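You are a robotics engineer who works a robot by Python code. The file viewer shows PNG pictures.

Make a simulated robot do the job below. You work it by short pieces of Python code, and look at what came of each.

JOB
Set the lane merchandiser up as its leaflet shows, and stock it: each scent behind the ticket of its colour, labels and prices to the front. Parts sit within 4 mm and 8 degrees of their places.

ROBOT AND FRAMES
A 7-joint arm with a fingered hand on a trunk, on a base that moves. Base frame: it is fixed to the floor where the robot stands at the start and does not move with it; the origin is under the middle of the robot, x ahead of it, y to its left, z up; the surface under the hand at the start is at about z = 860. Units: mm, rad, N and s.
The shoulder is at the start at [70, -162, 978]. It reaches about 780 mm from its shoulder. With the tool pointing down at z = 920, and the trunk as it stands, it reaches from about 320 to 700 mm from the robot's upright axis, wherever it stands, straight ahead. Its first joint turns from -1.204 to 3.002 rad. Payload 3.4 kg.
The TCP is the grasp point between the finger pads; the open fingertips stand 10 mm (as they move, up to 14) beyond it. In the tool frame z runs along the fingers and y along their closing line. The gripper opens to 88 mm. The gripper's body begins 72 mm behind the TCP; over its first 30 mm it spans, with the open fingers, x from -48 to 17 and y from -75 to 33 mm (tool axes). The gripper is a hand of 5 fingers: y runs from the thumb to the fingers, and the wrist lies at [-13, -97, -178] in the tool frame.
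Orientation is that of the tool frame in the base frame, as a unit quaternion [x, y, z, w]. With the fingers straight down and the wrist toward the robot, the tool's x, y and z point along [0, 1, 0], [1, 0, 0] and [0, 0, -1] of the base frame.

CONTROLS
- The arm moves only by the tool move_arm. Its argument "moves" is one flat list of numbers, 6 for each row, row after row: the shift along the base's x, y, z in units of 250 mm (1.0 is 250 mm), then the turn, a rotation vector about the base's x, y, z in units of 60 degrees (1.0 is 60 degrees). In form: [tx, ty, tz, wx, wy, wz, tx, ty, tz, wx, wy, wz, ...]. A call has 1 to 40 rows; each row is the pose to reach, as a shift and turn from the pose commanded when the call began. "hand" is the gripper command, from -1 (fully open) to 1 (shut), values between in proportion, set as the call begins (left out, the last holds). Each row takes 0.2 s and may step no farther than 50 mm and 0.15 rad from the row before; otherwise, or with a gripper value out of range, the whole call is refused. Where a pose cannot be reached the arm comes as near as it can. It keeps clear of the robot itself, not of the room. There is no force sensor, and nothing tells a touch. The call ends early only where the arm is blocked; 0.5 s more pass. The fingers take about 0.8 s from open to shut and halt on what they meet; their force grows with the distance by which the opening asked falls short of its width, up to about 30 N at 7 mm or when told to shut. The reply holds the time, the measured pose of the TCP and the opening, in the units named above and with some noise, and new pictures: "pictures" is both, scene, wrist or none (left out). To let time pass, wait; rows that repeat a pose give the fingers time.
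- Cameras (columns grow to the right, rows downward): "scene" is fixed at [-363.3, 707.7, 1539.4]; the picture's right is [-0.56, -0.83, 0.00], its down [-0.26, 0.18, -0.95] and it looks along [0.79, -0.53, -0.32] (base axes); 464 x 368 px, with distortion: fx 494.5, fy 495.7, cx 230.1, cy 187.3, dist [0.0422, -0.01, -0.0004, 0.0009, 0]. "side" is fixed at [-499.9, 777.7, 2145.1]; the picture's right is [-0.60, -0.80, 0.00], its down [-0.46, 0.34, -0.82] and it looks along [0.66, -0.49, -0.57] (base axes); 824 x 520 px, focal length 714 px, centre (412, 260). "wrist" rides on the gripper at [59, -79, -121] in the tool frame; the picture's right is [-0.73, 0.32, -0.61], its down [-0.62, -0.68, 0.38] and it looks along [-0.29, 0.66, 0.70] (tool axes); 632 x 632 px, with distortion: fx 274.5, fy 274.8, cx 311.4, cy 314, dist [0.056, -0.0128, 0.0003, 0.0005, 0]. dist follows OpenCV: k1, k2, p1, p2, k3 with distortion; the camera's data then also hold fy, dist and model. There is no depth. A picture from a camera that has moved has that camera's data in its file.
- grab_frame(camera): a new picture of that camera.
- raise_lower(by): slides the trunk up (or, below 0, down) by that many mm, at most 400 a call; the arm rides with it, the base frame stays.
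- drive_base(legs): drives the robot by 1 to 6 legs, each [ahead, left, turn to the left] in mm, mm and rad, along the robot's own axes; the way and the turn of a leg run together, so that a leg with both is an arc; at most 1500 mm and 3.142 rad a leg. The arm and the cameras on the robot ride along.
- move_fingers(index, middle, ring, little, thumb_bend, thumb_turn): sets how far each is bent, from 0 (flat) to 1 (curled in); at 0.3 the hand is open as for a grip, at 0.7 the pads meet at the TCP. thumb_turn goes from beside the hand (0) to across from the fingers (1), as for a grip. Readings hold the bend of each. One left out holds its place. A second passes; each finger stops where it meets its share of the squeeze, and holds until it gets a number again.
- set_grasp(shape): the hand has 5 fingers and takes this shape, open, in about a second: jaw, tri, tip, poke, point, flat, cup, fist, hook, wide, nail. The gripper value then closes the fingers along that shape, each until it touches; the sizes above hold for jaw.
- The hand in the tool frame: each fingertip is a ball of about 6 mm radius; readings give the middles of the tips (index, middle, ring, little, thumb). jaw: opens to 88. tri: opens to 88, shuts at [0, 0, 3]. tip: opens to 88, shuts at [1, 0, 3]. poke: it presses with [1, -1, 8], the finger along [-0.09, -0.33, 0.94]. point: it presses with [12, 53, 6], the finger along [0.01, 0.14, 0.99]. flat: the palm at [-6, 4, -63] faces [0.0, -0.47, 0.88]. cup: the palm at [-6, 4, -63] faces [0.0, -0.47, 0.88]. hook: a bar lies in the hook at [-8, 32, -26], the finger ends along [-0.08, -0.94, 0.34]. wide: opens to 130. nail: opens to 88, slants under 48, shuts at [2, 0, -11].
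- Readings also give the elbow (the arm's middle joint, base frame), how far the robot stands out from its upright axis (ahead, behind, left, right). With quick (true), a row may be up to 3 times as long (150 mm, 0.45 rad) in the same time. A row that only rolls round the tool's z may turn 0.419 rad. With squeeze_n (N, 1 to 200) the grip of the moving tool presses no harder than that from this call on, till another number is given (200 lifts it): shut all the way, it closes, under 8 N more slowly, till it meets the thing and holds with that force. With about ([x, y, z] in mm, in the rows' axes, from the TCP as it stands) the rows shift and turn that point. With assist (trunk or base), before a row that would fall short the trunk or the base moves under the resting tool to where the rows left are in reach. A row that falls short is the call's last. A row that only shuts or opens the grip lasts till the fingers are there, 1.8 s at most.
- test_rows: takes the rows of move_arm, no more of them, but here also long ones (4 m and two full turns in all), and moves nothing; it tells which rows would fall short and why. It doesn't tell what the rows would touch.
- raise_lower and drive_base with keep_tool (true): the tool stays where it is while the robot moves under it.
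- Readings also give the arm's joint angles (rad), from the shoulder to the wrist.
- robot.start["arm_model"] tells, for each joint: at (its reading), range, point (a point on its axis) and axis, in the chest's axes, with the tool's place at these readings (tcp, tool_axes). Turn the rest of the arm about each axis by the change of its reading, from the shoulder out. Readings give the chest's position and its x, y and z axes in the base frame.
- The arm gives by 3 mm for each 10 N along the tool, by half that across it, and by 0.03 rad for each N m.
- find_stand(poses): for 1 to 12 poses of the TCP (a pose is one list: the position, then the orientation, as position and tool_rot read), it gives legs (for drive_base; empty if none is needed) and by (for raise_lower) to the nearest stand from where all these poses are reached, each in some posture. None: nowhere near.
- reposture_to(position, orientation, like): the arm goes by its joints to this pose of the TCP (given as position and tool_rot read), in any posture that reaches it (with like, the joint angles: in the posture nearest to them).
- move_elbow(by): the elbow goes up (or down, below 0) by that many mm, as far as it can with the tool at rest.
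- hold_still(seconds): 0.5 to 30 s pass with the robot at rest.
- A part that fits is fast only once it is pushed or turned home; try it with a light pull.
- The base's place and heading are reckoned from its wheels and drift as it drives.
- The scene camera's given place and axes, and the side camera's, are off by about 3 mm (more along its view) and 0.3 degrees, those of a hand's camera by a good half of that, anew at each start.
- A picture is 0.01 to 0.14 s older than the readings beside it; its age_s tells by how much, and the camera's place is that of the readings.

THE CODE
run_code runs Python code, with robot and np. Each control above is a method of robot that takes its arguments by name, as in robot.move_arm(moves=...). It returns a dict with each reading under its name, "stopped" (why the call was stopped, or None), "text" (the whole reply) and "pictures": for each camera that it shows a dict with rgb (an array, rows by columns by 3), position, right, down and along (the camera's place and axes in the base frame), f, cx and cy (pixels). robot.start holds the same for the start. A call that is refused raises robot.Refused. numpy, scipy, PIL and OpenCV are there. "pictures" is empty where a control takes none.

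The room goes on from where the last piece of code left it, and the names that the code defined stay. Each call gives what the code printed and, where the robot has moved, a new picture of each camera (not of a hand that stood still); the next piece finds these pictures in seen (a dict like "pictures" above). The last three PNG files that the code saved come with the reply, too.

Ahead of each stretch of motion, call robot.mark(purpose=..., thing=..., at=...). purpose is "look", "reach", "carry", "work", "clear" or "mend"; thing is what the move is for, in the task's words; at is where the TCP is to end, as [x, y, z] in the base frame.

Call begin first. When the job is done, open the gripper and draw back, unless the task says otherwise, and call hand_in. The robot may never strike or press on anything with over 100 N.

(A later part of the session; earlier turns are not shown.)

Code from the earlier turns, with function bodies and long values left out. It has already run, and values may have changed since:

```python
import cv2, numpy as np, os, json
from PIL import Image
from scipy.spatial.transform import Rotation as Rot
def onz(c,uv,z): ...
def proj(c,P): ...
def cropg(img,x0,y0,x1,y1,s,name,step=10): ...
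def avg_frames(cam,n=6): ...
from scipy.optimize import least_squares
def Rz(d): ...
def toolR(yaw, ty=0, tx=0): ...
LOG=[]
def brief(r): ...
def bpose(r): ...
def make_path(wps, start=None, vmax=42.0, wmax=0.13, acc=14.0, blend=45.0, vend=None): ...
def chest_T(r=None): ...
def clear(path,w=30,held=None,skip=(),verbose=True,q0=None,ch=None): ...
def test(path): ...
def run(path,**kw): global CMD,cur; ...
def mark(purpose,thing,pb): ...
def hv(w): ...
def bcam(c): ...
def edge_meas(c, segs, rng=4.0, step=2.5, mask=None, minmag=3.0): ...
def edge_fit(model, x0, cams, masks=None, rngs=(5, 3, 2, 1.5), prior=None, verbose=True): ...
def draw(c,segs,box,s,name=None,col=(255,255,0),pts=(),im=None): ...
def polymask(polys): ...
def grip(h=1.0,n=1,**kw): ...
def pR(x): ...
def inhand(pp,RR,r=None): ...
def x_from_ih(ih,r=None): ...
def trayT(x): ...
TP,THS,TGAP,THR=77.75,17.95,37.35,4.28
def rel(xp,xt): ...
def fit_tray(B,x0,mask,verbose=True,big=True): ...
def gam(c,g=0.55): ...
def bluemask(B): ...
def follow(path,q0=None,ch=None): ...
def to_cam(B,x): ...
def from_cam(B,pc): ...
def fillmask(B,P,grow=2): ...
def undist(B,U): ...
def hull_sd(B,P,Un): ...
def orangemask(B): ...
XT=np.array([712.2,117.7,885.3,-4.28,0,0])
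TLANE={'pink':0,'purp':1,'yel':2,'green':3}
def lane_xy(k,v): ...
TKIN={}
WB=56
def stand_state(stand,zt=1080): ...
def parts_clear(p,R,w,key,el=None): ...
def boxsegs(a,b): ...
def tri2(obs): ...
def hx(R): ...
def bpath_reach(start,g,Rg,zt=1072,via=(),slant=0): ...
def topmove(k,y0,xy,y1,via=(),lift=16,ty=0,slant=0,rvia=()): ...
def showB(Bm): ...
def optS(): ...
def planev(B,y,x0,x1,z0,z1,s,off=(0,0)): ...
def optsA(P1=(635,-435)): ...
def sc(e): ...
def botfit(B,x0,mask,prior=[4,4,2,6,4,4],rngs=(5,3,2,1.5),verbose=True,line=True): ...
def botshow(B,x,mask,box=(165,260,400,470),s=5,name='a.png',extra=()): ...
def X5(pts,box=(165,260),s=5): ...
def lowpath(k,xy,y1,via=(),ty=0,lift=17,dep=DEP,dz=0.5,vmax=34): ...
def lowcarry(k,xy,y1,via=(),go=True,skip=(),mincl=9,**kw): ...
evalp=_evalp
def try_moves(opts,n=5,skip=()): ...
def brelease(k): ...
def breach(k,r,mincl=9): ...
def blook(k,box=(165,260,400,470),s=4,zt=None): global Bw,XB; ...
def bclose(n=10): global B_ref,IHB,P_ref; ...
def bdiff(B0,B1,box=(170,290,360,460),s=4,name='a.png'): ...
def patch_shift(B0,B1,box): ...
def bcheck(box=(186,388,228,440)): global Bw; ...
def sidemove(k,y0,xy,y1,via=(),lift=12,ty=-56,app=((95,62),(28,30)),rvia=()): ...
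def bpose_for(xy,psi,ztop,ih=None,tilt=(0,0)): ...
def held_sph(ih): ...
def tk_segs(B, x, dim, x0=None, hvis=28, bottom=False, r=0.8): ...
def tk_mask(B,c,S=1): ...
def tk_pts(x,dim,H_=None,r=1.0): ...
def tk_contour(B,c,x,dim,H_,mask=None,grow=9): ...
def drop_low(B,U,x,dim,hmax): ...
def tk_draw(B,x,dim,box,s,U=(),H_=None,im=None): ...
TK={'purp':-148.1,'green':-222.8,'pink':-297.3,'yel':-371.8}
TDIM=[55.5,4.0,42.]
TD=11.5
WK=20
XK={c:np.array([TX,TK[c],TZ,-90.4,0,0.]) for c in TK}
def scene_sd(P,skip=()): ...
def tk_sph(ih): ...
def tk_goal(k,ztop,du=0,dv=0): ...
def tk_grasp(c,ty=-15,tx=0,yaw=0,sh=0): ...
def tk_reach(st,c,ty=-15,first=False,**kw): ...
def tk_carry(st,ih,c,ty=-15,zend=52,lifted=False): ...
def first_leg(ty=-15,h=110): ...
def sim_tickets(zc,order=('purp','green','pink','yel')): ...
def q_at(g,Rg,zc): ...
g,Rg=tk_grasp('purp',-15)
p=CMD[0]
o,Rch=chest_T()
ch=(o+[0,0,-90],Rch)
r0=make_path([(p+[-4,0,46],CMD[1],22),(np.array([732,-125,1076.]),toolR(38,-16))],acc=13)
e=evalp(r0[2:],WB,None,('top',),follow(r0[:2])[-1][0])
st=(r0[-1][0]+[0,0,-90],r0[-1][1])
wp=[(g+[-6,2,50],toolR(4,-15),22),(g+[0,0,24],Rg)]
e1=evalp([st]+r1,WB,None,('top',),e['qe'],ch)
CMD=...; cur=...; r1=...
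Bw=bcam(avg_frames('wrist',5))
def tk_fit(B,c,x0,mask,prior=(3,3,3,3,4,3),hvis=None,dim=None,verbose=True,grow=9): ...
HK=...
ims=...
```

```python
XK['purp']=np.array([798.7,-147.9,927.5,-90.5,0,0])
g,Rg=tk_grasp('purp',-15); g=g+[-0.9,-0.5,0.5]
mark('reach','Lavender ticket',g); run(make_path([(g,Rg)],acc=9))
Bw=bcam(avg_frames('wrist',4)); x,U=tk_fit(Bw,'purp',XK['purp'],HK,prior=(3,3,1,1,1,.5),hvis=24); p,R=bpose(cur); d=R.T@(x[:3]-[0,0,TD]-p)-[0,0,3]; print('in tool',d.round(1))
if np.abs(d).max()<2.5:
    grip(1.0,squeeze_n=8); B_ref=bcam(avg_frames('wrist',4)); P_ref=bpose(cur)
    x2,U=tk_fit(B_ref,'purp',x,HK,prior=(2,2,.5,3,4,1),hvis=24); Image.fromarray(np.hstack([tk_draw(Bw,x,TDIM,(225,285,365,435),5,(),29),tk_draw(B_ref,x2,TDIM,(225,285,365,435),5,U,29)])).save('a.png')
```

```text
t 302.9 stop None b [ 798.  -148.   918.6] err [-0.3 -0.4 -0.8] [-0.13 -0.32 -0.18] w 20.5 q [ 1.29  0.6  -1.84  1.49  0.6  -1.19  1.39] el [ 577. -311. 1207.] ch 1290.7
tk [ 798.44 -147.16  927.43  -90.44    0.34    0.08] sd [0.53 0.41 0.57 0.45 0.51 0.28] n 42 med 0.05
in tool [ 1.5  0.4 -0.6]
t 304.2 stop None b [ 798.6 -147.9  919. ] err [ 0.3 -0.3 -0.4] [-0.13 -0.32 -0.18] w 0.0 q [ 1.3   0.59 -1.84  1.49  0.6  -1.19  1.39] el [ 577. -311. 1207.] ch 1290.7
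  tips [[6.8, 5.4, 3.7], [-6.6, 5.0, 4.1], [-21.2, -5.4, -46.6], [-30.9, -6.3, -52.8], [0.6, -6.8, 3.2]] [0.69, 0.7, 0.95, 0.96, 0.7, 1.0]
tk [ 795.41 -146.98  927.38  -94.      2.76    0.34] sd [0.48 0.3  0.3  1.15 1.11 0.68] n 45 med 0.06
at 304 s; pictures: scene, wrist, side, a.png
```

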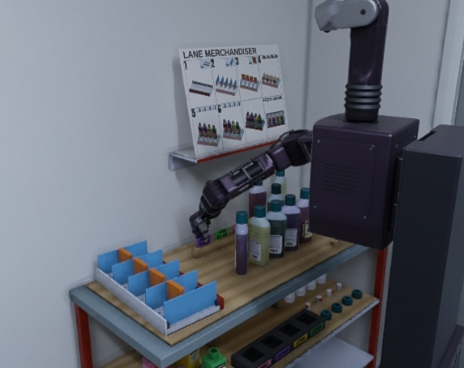

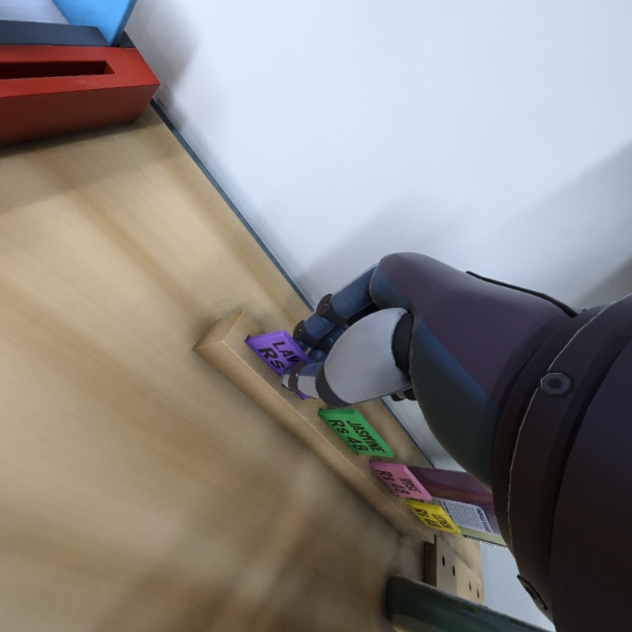

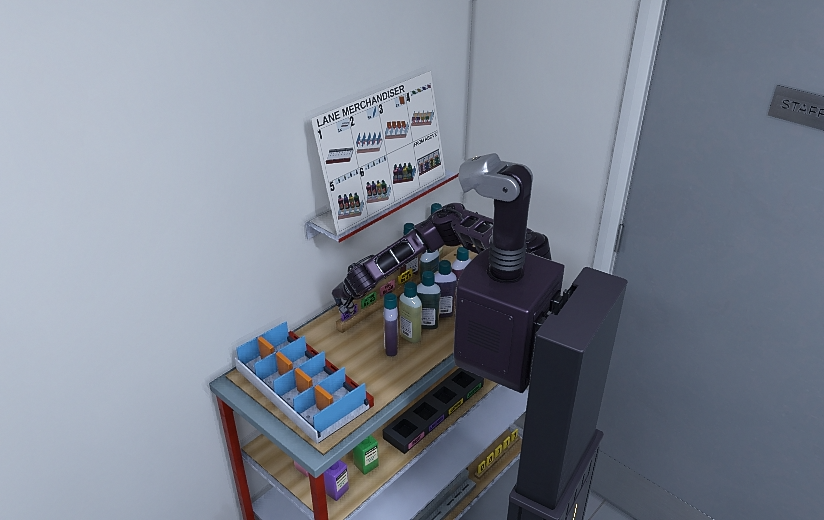

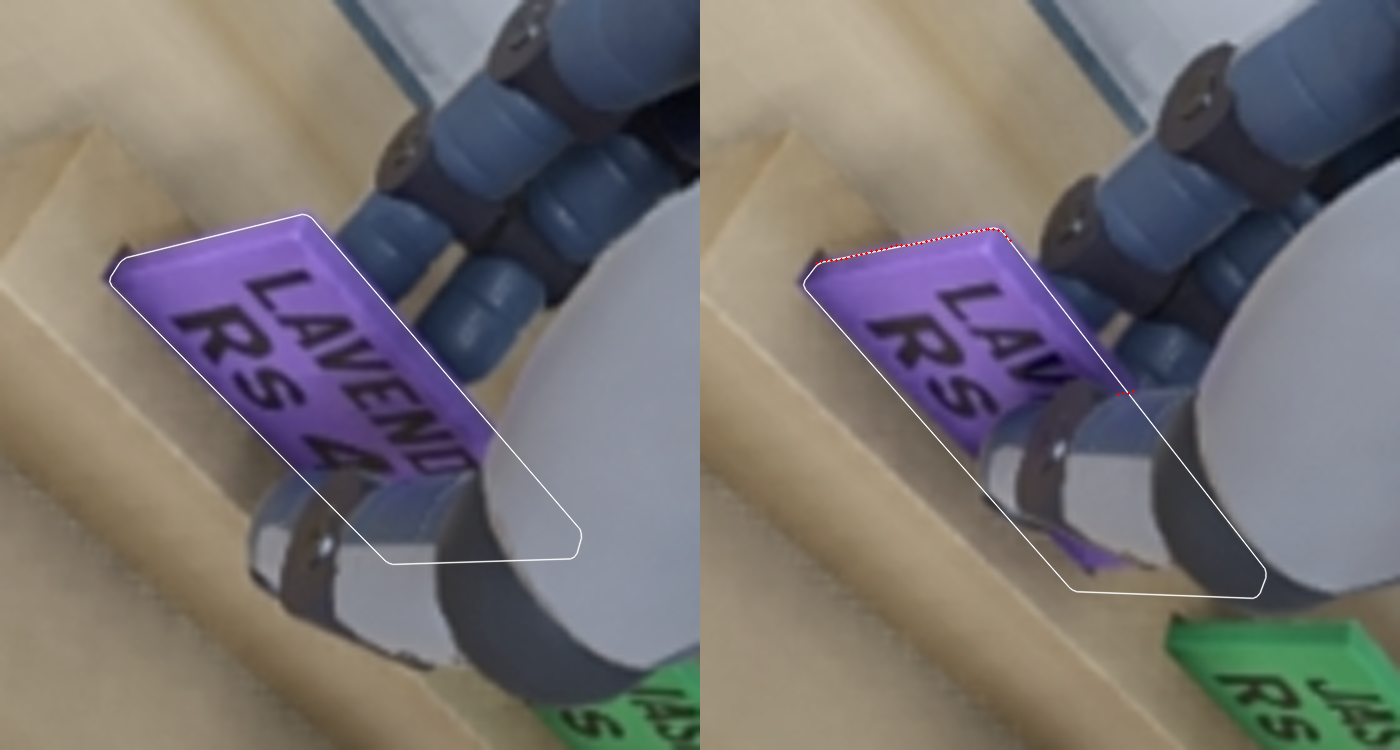

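```python
mark('carry','Lavender ticket',tk_goal(1,33)[0])
run([(CMD[0]+[0,0,dz],CMD[1]) for dz in(3,10,20,28,31)]); print(cur['fingertips'])
Bw=bcam(avg_frames('wrist',6)); B_t1=Bw
cropg(gam(Bw,.8)['rgb'],210,290,360,440,8,'a.png');
```

```text
t 305.5 stop None b [ 798.8 -149.5  949. ] err [ 0.5 -1.9 -1.4] [-0.13 -0.32 -0.18] w 0.0 q [ 1.37  0.63 -1.85  1.57  0.66 -1.24  1.37] el [ 583. -319. 1226.] ch 1288.8
[[7.0, 5.7, 2.4], [-6.6, 5.0, 4.1], [-20.5, -6.5, -54.1], [-29.6, -6.7, -57.7], [-0.2, -5.5, 3.8]]
at 306 s; pictures: scene, wrist, side, a.png
```

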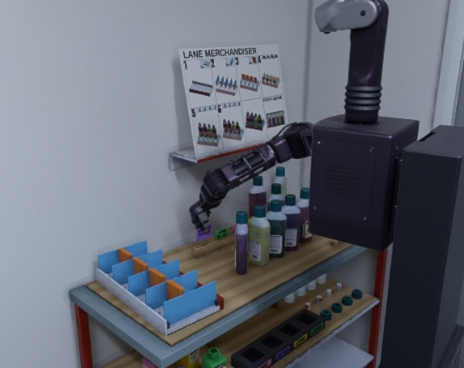

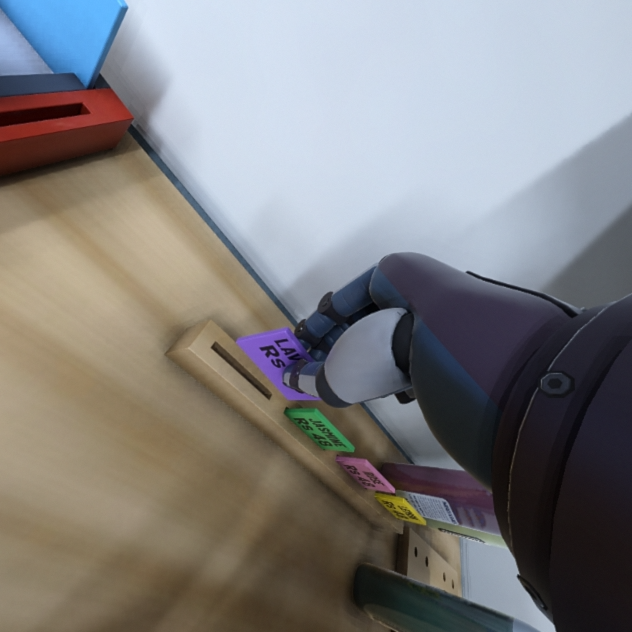

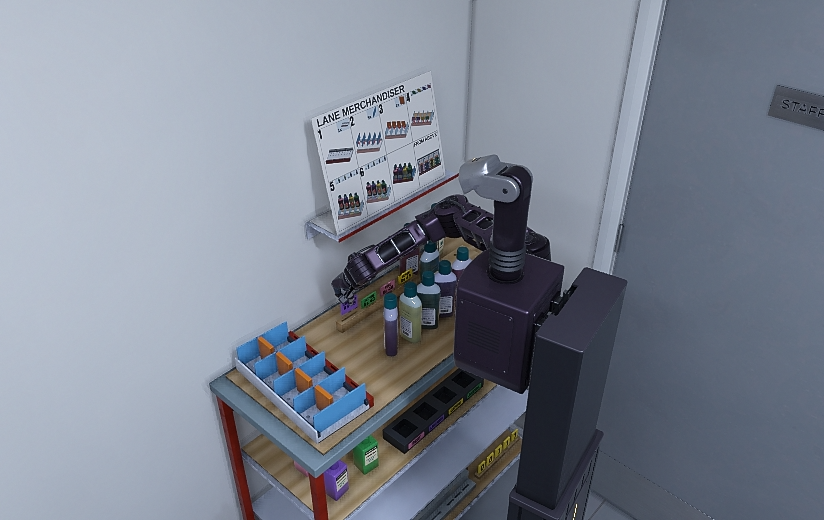

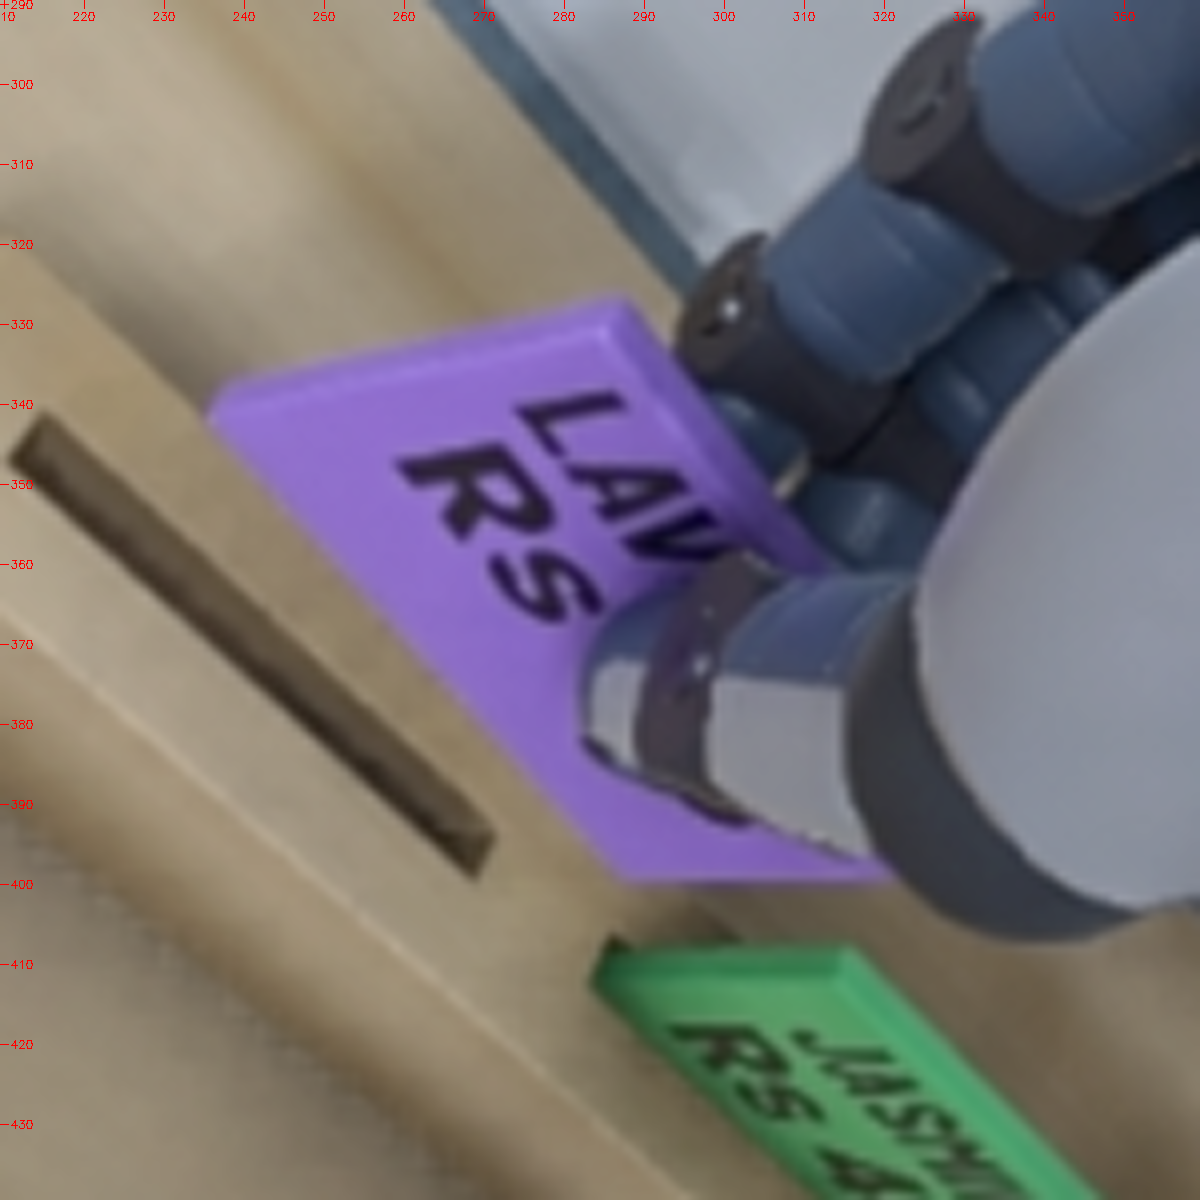

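```python
HKC=polymask([[(632,290),(580,312),(520,278),(440,256),(396,249),(372,260),(385,306),(352,319),(332,338),(324,360),(310,360),(303,357),(292,361),(284,366),(281,383),(290,389),(302,394),(318,399),(328,407),(345,409),(360,403),(415,398),(430,450),(490,500),(510,580),(535,632),(632,632)]])
p,R=bpose(cur); ih0=inhand(*pR(np.r_[798.5,-147.3,927.4,-90.5,0,0]),r=LOG[-2][0]); x0=x_from_ih(ih0); print(x0.round(1))
U=tk_contour(Bw,'purp',x0,TDIM,46,HKC,14); Un=undist(Bw,U)
def pinch_res(x,r=None):
    p,R=bpose(cur if r is None else r); pp,RR=pR(x); return (RR.T@(p+R@[0,-0.4,3.3]-pp))[1]
for fixT in(None,):
  for pw in(1.0,0.01):
    def res(z): return np.r_[hull_sd(Bw,tk_pts(z[:6],(55.5,z[7],z[6])),Un)*0.6,(z[:6]-x0)/np.array([3,1.5,1.5,4,8,4])*0.5,pinch_res(z[:6])*pw,(z[7]-4)*1]
    s=least_squares(res,np.r_[x0,42,4],loss='cauchy',f_scale=1.5); s=least_squares(res,s.x,loss='cauchy',f_scale=0.4); print(s.x.round(2),(np.sqrt(np.diag(np.linalg.pinv(s.jac.T@s.jac)))*0.3).round(2),pinch_res(s.x[:6]).round(2),np.median(np.abs(s.fun)).round(2))
    if pw==1: z=s.x
Image.fromarray(tk_draw(Bw,z[:6],(55.5,z[7],z[6]),(225,315,345,415),10,U)).save('a.png')
for uv in[(215,340.8),(210.5,347),(271.5,393.5),(269,399.7)]: print(onz(Bw,uv,898).round(1))
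```

```text
[ 798.7 -148.9  957.4  -90.5    0.     0. ]
[ 798.31 -148.59  959.53  -93.75    1.63    0.51   41.17    3.65] [0.32 0.31 0.48 0.5  1.08 0.79 1.4  0.28] -0.21 0.05
[ 798.72 -149.08  958.97  -94.23    2.62   -0.22   42.39    3.81] [0.42 0.43 0.61 0.54 1.22 0.87 1.6  0.27] -0.85 0.05
[ 802.8 -118.7  898. ]
[ 797.8 -118.8  898. ]
[ 802.3 -176.5  898. ]
[ 797.5 -176.8  898. ]
at 306 s; pictures: a.png
```

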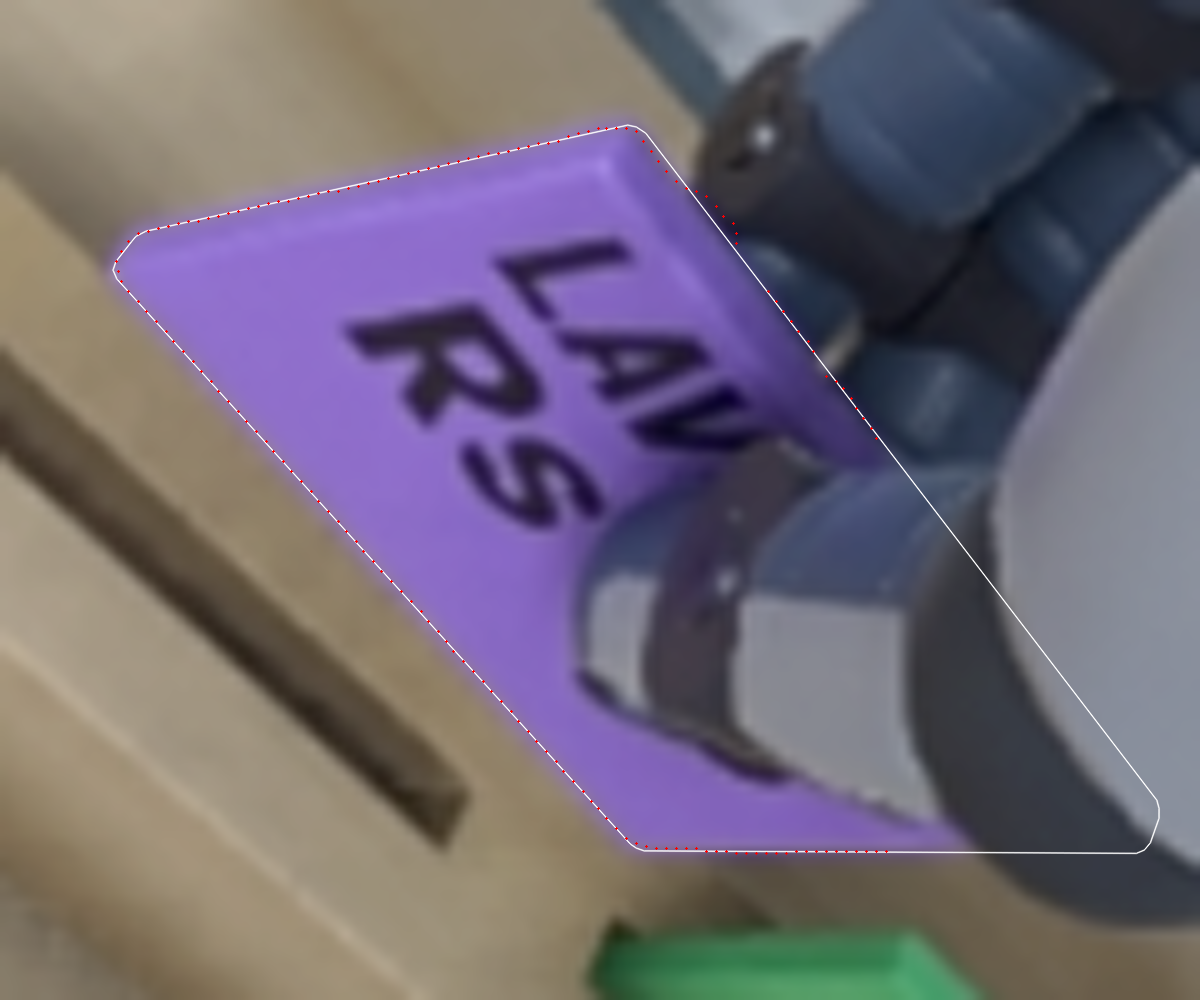

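```python
TDIM=[55.5,3.8,41.8]
def tk_held(B,c,x0,prior=(3,1.5,1.5,4,8,4),pw=0.6,mask=None,verbose=True,grow=12,hvis=None):
    x0=np.array(x0,float); U=tk_contour(B,c,x0,TDIM,TDIM[2],HKC if mask is None else mask,grow)
    if hvis is not None: U=drop_low(B,U,x0,TDIM,hvis)
    Un=undist(B,U); R0=pR(x0)[1]
    def res(x): return np.r_[hull_sd(B,tk_pts(x,TDIM),Un)*0.6,np.r_[R0.T@(x[:3]-x0[:3]),x[3:]-x0[3:]]/np.array(prior)*0.5,pinch_res(x)*pw]
    s=least_squares(res,x0,loss='cauchy',f_scale=1.5); s=least_squares(res,s.x,loss='cauchy',f_scale=0.4)
    if verbose: print('tk',s.x.round(2),'n',len(U),'med',np.median(np.abs(s.fun)).round(2),'pinch',pinch_res(s.x).round(2))
    return s.x,U
XP,U=tk_held(Bw,'purp',x0,prior=(1.5,3,1.5,4,8,4)); IH=inhand(*pR(XP)); PC=to_cam(Bw,XP); print(IH[0].round(1))
cc=tk_carry(CMD,IH,'purp',zend=13+TDIM[2]+9,lifted=True); e=evalp(cc,5,tk_sph(IH),('top','tpurp')); print(e); clear(cc,5,tk_sph(IH),('top','tpurp'))
if e['cl']>=7 and e['m']>0.13 and test(cc):
    mark('carry','Lavender ticket',cc[-1][0]-[0,0,22]); run(cc); TKIN['purp']=1
    Bw=bcam(avg_frames('wrist',6)); cropg(gam(Bw,.8)['rgb'],200,290,360,440,7,'a.png')
```

```text
tk [ 798.55 -148.89  959.17  -93.99    2.21    0.11] n 166 med 0.05 pinch -0.59
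[ -2.1  -0.2 -10. ]
{'cl': 9, 'k': 'rail', 'm': np.float64(0.19), 'dq': np.float64(0.1), 'q2': np.float64(0.64), 'n': 17, 'qe': array([ 1.53,  0.5 , -2.15,  1.8 ,  0.85, -0.43,  0.32])}
rows 17 clear: held-rail 9@16, held-div1 11@16, held-div2 11@16, hand-div1 16@16, hand-div2 21@12, held-bar 22@0
  min margin 0.19, max dq 0.10 q end [ 1.53  0.5  -2.15  1.8   0.85 -0.43  0.32] elbow [ 600. -286. 1262.]
  test: every row is in reach
t 309.4 stop None b [665.4  21.8 937.2] err [-1.2  0.2 -1.7] [ 0.22  0.01 -0.26] w 0.0 q [ 1.5   0.51 -2.1   1.81  0.85 -0.46  0.3 ] el [ 596. -289. 1253.] ch 1287.7
at 309 s; pictures: scene, wrist, side, a.png
```

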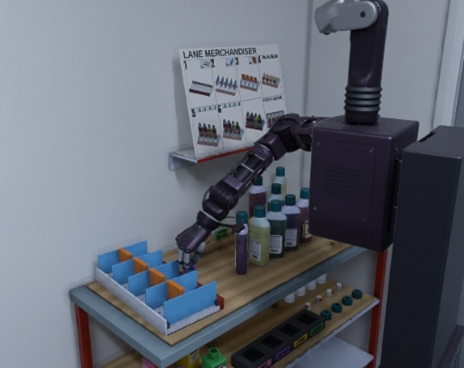

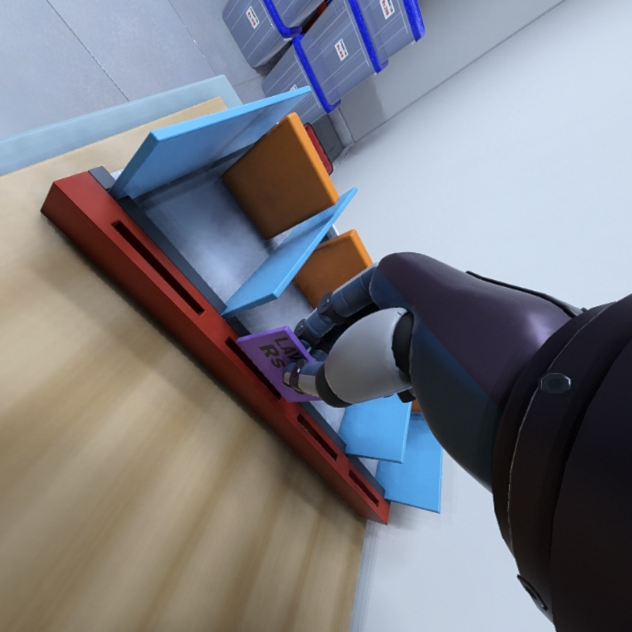

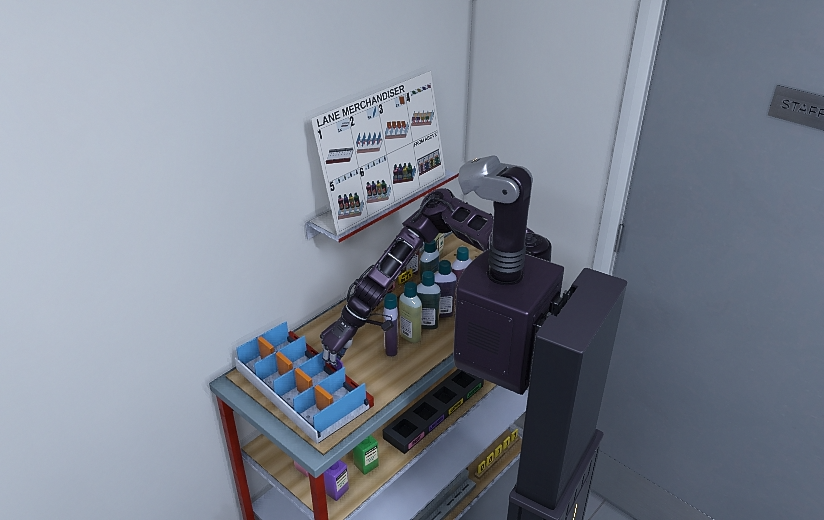

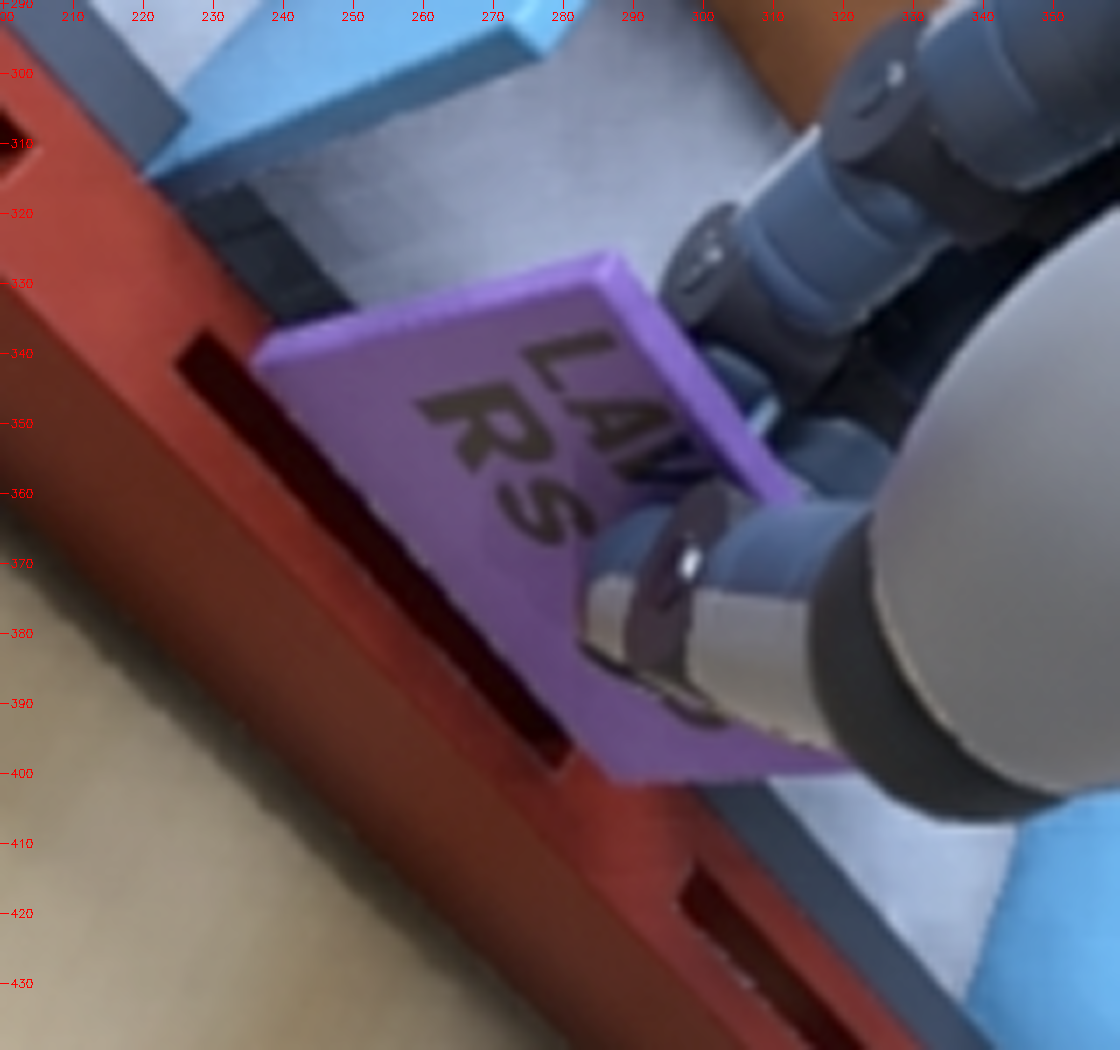

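```python
B_t2=Bw
ZR=13.0
def slot_segs(x,dim=(28.4,2.4),ks=range(4),rail=True):
    f=trayT(np.r_[x[:4],0,0])[0]; S=[]; a,b=dim
    for k in ks:
        u=(k-1.5)*TP
        for s in(-1,1): S+=[(f(u-a+1.5,-99.1+s*b,ZR),f(u+a-1.5,-99.1+s*b,ZR)),(f(u+s*a,-99.1-b+.7,ZR),f(u+s*a,-99.1+b-.7,ZR))]
    return S
XP=from_cam(Bw,PC); XP,U=tk_held(Bw,'purp',XP,prior=(1,1,1,3,4,3),grow=6)
occ=HKC|fillmask(Bw,tk_pts(XP,TDIM),2)
z=edge_fit(lambda z,ci:slot_segs(z,z[4:6]),np.r_[XT[:4],28.4,2.4],[Bw],[occ],rngs=(3,2,1.5),prior=[5,5,5,2,2,1]); print(XT)
xt=fit_tray(Bw,XT,occ|bluemask(Bw)|orangemask(Bw))
im=tk_draw(Bw,XP,TDIM,(100,205,400,515),4,U); draw(Bw,slot_segs(z,z[4:6]),(100,205,400,515),4,'a.png',im=im);
```

```text
tk [665.99  21.39 948.31  -5.77  -0.75   1.25] n 149 med 0.18 pinch 0.11
fit [710.96 117.54 886.45  -4.2   28.44   2.4 ] sd [0.09 0.08 0.14 0.01 0.07 0.02] n 220 med 0.06
[712.2  117.7  885.3   -4.28   0.     0.  ]
fit [717.77 120.36 882.08  -4.81   0.75  -1.1 ] sd [0.19 0.18 0.24 0.12 0.11 0.21] n 269 med 0.11
at 309 s; pictures: a.png
```

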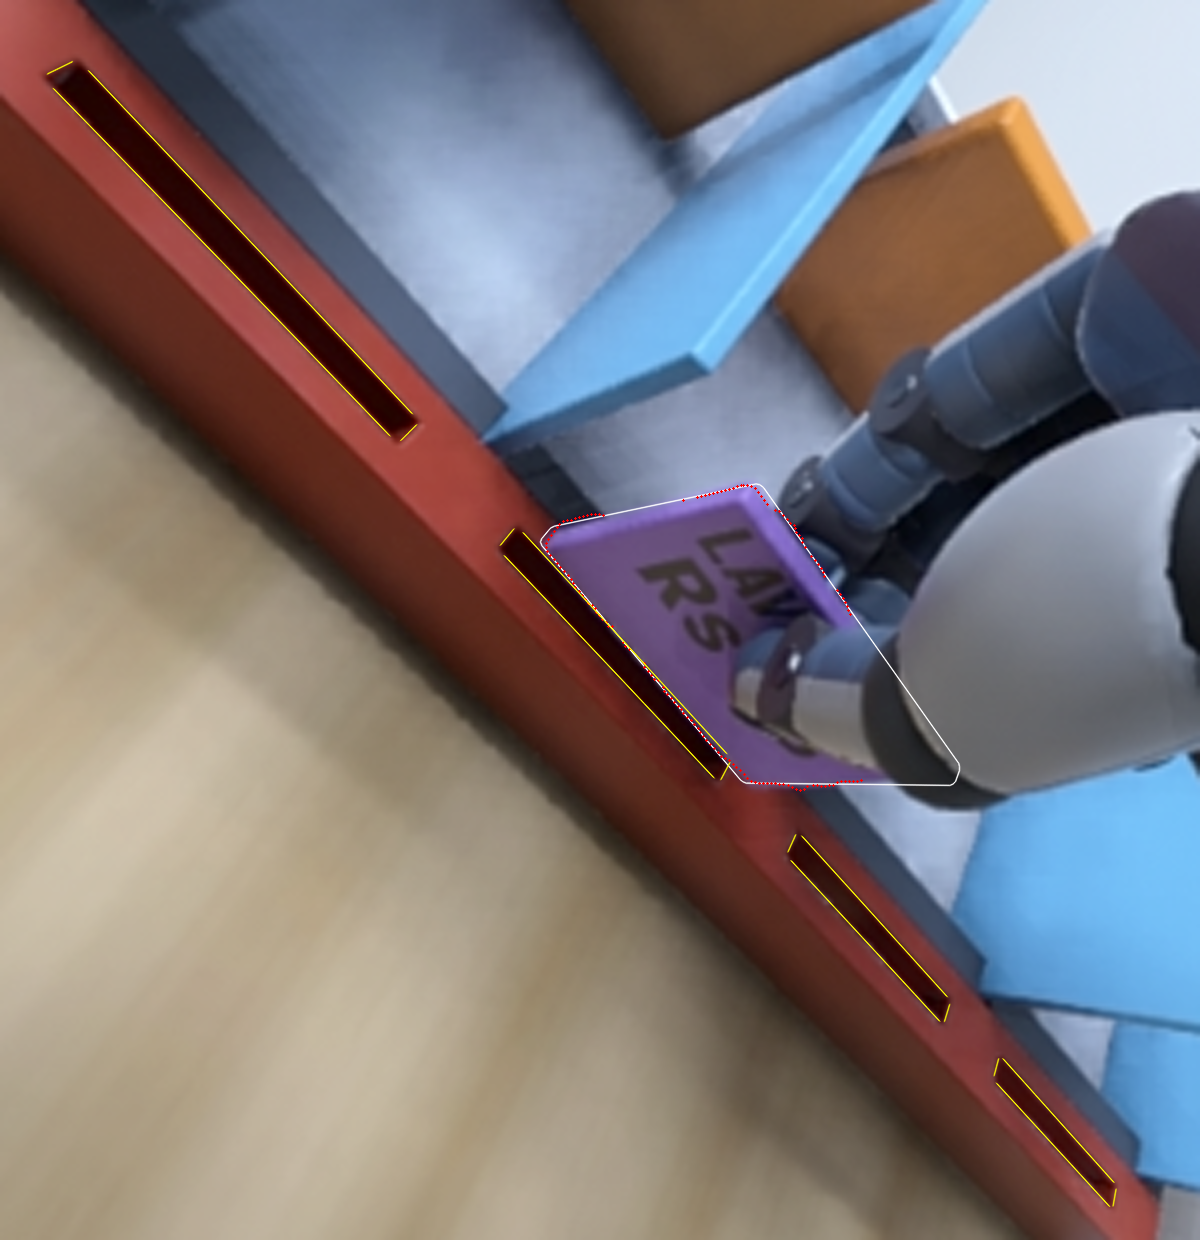

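```python
def tk_edges(B,x0,mask,prior=(1.5,1.5,1.2,3,3,3),pw=0.6,free=False,verbose=True,hvis=None):
    x=np.array(x0,float); dim=np.array(TDIM,float); z=np.r_[x,dim]; R0=pR(x0)[1]
    def segs(z,xr):
        return tk_segs(B,z[:6],z[6:9],xr,bottom=True,r=0.7) if hvis is None else tk_segs(B,z[:6],z[6:9],xr,hvis=hvis,r=0.7)
    for rng in(2,1.5,1.2):
        xr=z[:6].copy(); M=edge_meas(B,segs(z,xr),rng,step=2,mask=mask); k,f,u,n,w=[np.array([m[i] for m in M]) for i in range(5)]
        def res(z):
            S=np.array(segs(z,xr)); P=S[k,0]+(S[k,1]-S[k,0])*f[:,None]
            return np.r_[((proj(B,P)-u)*n).sum(1)*w,np.r_[R0.T@(z[:3]-x0[:3]),z[3:6]-x0[3:]]/np.array(prior)*0.5,pinch_res(z[:6])*pw,(z[6:9]-dim)*(np.array([3,3,.3]) if free else 30)]
        s=least_squares(res,z,loss='cauchy',f_scale=0.4); z=s.x
    if verbose: print('tke',z.round(2),'n',len(k),'med',np.median(np.abs(s.fun)).round(2),'pinch',pinch_res(z[:6]).round(2))
    return z[:6]
def tk_rel(k,x=None):
    p,R=rel(XP if x is None else x,XS); T=np.array([p+R@[s*TDIM[0]/2,0,-TDIM[2]]-[(k-1.5)*TP+s*TDIM[0]/2,-99.1,ZR] for s in(-1,1)]); return T,Rot.from_matrix(R).as_euler('ZXY',degrees=True)
XS=np.r_[z[:4],0,0]
for pw in(0.01,0.6,3):
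    for fr in(False,True):
        x=tk_edges(Bw,from_cam(Bw,PC),HKC,pw=pw,free=fr); print('   ',*[a.round(2).tolist() for a in tk_rel(1,x)])
XP=tk_edges(Bw,from_cam(Bw,PC),HKC)
im=tk_draw(Bw,XP,TDIM,(215,315,345,415),9); draw(Bw,slot_segs(XS),(215,315,345,415),9,'a.png',im=im);
```

```text
tke [665.93  21.71 947.7   -6.    -0.52  -0.81  55.5    3.8   41.8 ] n 93 med 0.08 pinch -0.26
    [[1.58, 0.7, 6.06], [1.55, -1.04, 6.85]] [-1.8, -0.52, -0.81]
tke [665.89  21.78 947.6   -5.61  -1.51  -0.18  55.52   3.81  40.7 ] n 94 med 0.09 pinch -0.1
    [[1.05, -0.12, 6.28], [1.03, -1.48, 6.45]] [-1.41, -1.51, -0.18]
tke [665.89  21.65 947.74  -6.    -0.47  -0.81  55.5    3.8   41.8 ] n 93 med 0.09 pinch -0.21
    [[1.55, 0.67, 6.1], [1.52, -1.06, 6.89]] [-1.8, -0.47, -0.81]
tke [665.86  21.7  947.68  -5.7   -1.22  -0.32  55.52   3.81  40.95] n 92 med 0.09 pinch -0.08
    [[1.14, 0.04, 6.28], [1.12, -1.4, 6.59]] [-1.5, -1.22, -0.32]
tke [665.76  21.47 947.98  -5.93  -0.4   -0.78  55.5    3.8   41.8 ] n 94 med 0.09 pinch -0.03
    [[1.41, 0.51, 6.35], [1.37, -1.16, 7.11]] [-1.73, -0.4, -0.78]
tke [665.82  21.66 947.73  -5.63  -1.34  -0.23  55.51   3.8   40.81] n 92 med 0.09 pinch -0.01
    [[1.02, -0.12, 6.38], [1.01, -1.5, 6.6]] [-1.43, -1.34, -0.23]
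tke [665.89  21.65 947.74  -6.    -0.47  -0.81  55.5    3.8   41.8 ] n 93 med 0.09 pinch -0.21
at 309 s; pictures: a.png
```

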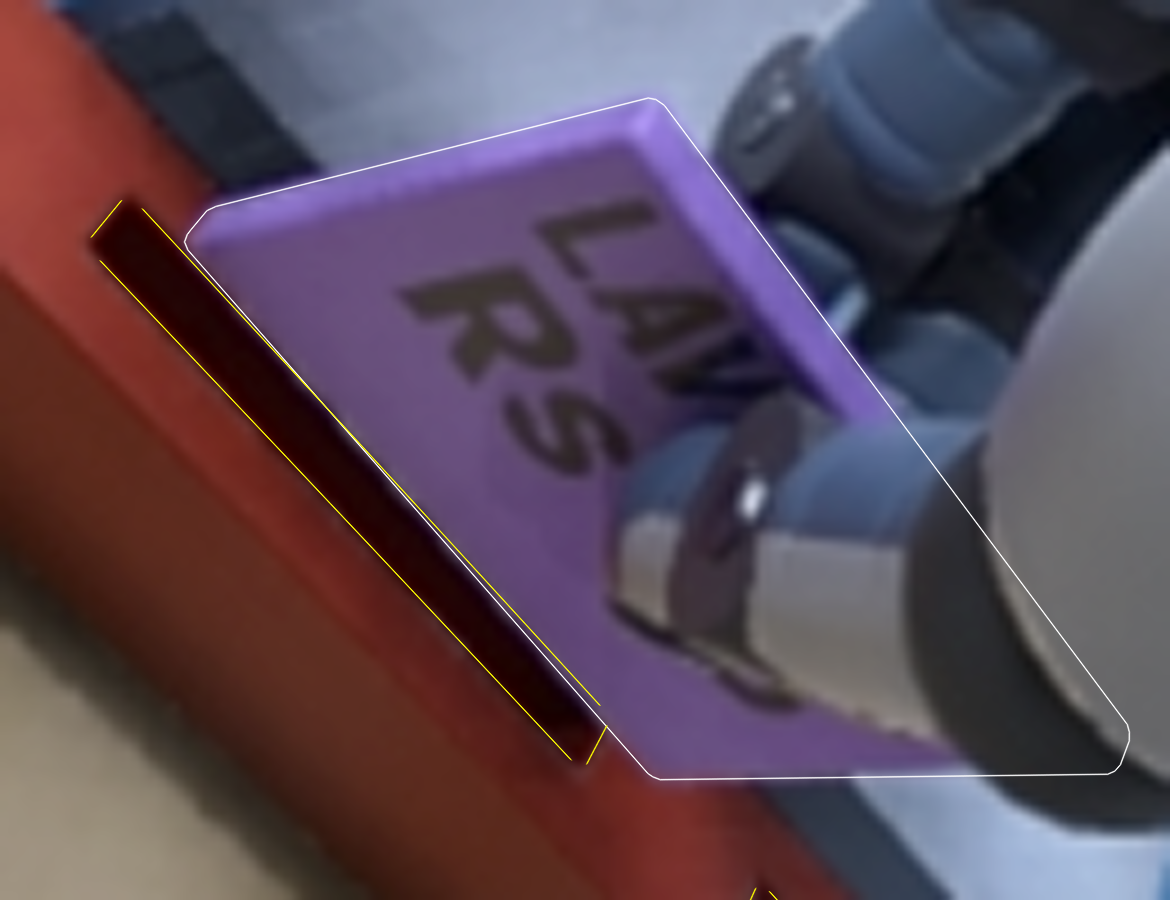

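```python
TDIM=[55.5,3.8,41.2]
def tk_measure(k,c,name='a.png',first=False,hvis=None):
    global Bw,XS,XP,PC,IH
    Bw=bcam(avg_frames('wrist',6)); XP=from_cam(Bw,PC)
    if first: XP,U=tk_held(Bw,c,XP,prior=(1,1,1,3,4,3),grow=6,verbose=False)
    occ=HKC|fillmask(Bw,tk_pts(XP,TDIM),2)
    for c2 in TKIN:
        if c2!=c: pp,RR=tk_goal(TLANE[c2],43); occ=occ|fillmask(Bw,tk_pts(np.r_[pp,XT[3],0,0],TDIM,30),6)
    z=edge_fit(lambda z,ci:slot_segs(z),XS[:4],[Bw],[occ],rngs=(3,2,1.5),prior=[5,5,1.5,1]); XS=np.r_[z,0,0]
    XP=tk_edges(Bw,XP,HKC,hvis=hvis); PC=to_cam(Bw,XP); IH=inhand(*pR(XP)); T,a=tk_rel(k); print('  ends du,dv,z',T.round(2).tolist(),'angles',a.round(1),'ih',IH[0].round(1))
    im=tk_draw(Bw,XP,TDIM,(215,315,345,415),8); draw(Bw,slot_segs(XS),(215,315,345,415),8,name,im=im); return T
def tk_to(k,zb,du=0,dv=0,acc=5):
    pp,RR=pR(XP); dR=Rz(XS[3])@RR.T; tip=trayT(XS)[0]((k-1.5)*TP+du,-99.1+dv,ZR+zb); A=(tip+dR@(CMD[0]-(pp+RR@[0,0,-TDIM[2]])),dR@CMD[1])
    print('  move',(A[0]-CMD[0]).round(1)); return run(make_path([A],acc=acc))
XP=tk_edges(Bw,XP,HKC); PC=to_cam(Bw,XP)
tk_to(1,1.6); T=tk_measure(1,'purp')
```

```text
tke [665.82  21.65 947.77  -5.77  -1.01  -0.47  55.5    3.8   41.2 ] n 94 med 0.07 pinch -0.07
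  move [-0.9  0.1 -5.5]
t 310.3 stop None b [667.1  21.2 931.8] err [ 1.4 -0.5 -1.6] [ 0.12 -0.34 -0.2 ] w 0.0 q [ 1.5   0.5  -2.14  1.78  0.85 -0.39  0.28] el [ 598. -289. 1258.] ch 1290.8
fit [711.91 118.21 886.49  -4.25] sd [0.07 0.08 0.12 0.01] n 191 med 0.06
tke [666.4   21.68 942.8   -4.36   0.16  -0.44  55.5    3.8   41.2 ] n 94 med 0.05 pinch -0.86
  ends du,dv,z [[0.97, -0.37, 1.9], [0.97, -0.48, 2.32]] angles [-0.1  0.2 -0.4] ih [ -2.2   0.4 -10.8]
at 310 s; pictures: scene, wrist, side, a.png
```

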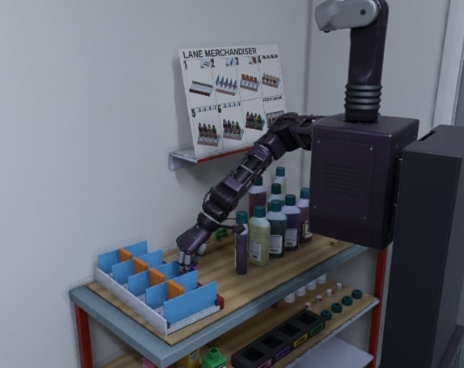

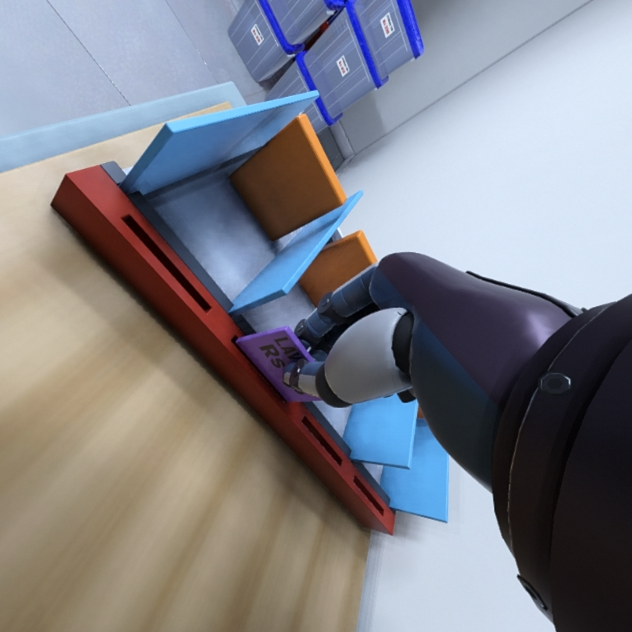

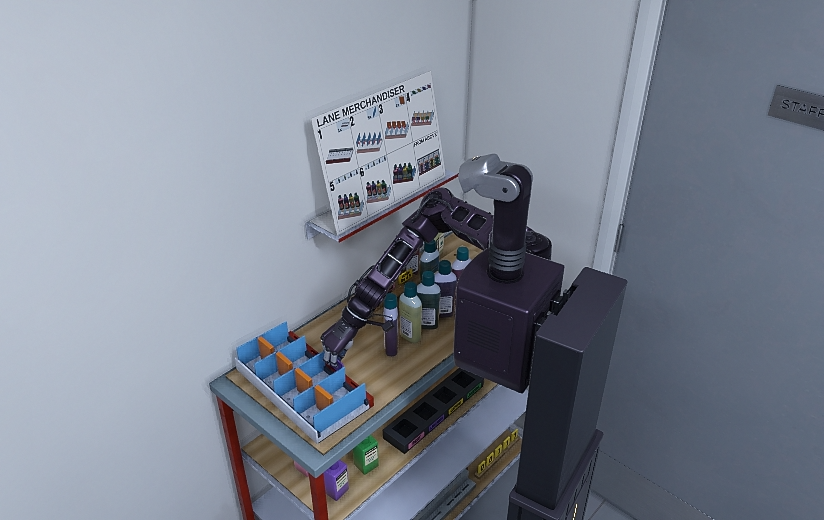

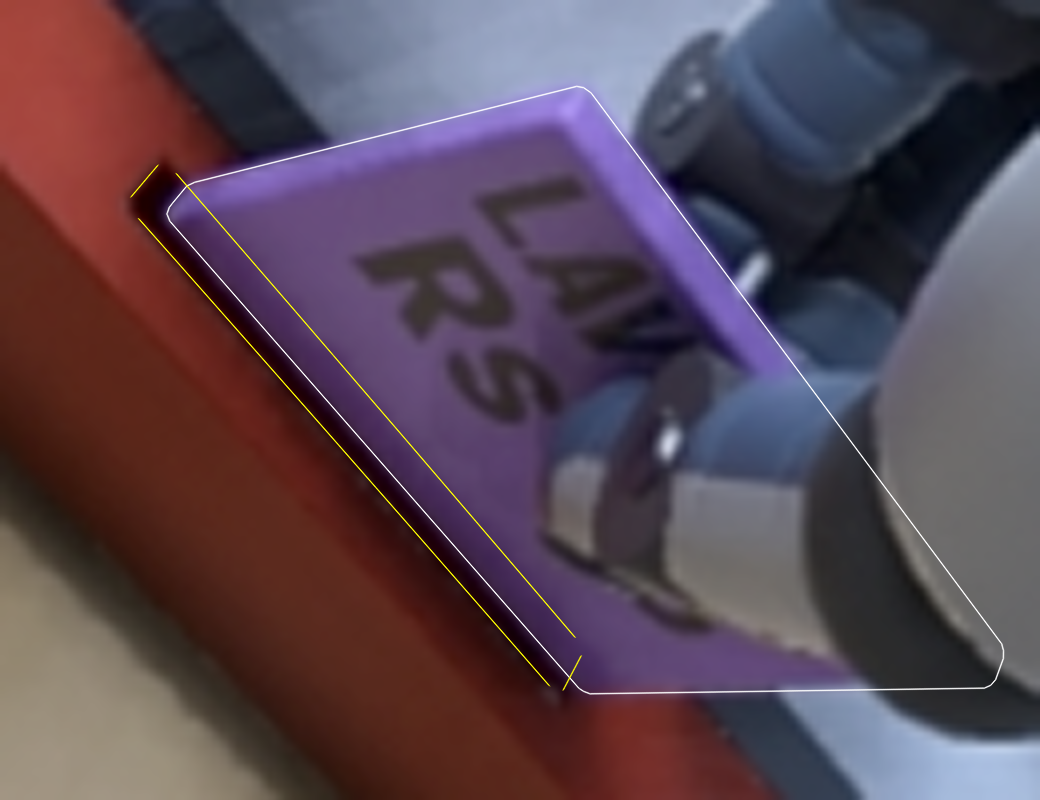

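```python
def tk_enter(k,depth=4.0,du0=0.0,dv0=0.0):
    T,a=tk_rel(k); m=T.mean(0)-[du0,dv0,0]; p=CMD[0]-Rz(XS[3])@np.r_[m[:2],0]; R=Rz(-a[0]*0.8)@CMD[1]; h=m[2]; print('  shift',-m[:2].round(2))
    run([(p-[0,0,max(0,h-1.2)*0.6],R),(p-[0,0,h],R),(p-[0,0,h+depth*0.45],R),(p-[0,0,h+depth],R)])
tk_enter(1); T=tk_measure(1,'purp',hvis=33)
```

```text
shift [-0.97  0.43]
t 311.5 stop None b [666.2  21.  925.5] err [ 1.5 -1.1 -1.8] [ 0.12 -0.34 -0.28] w 0.0 q [ 1.48  0.5  -2.13  1.77  0.83 -0.39  0.28] el [ 596. -287. 1252.] ch 1290.8
fit [711.39 117.81 885.13  -4.25] sd [0.09 0.08 0.12 0.01] n 190 med 0.05
tke [665.09  21.05 936.42  -3.91  -0.46   0.2   55.5    3.8   41.2 ] n 47 med 0.1 pinch -0.2
  ends du,dv,z [[-0.27, -1.32, -2.81], [-0.27, -1.0, -3.0]] angles [ 0.3 -0.5  0.2] ih [ -1.8  -0.1 -10.8]
at 312 s; pictures: scene, wrist, side, a.png
```

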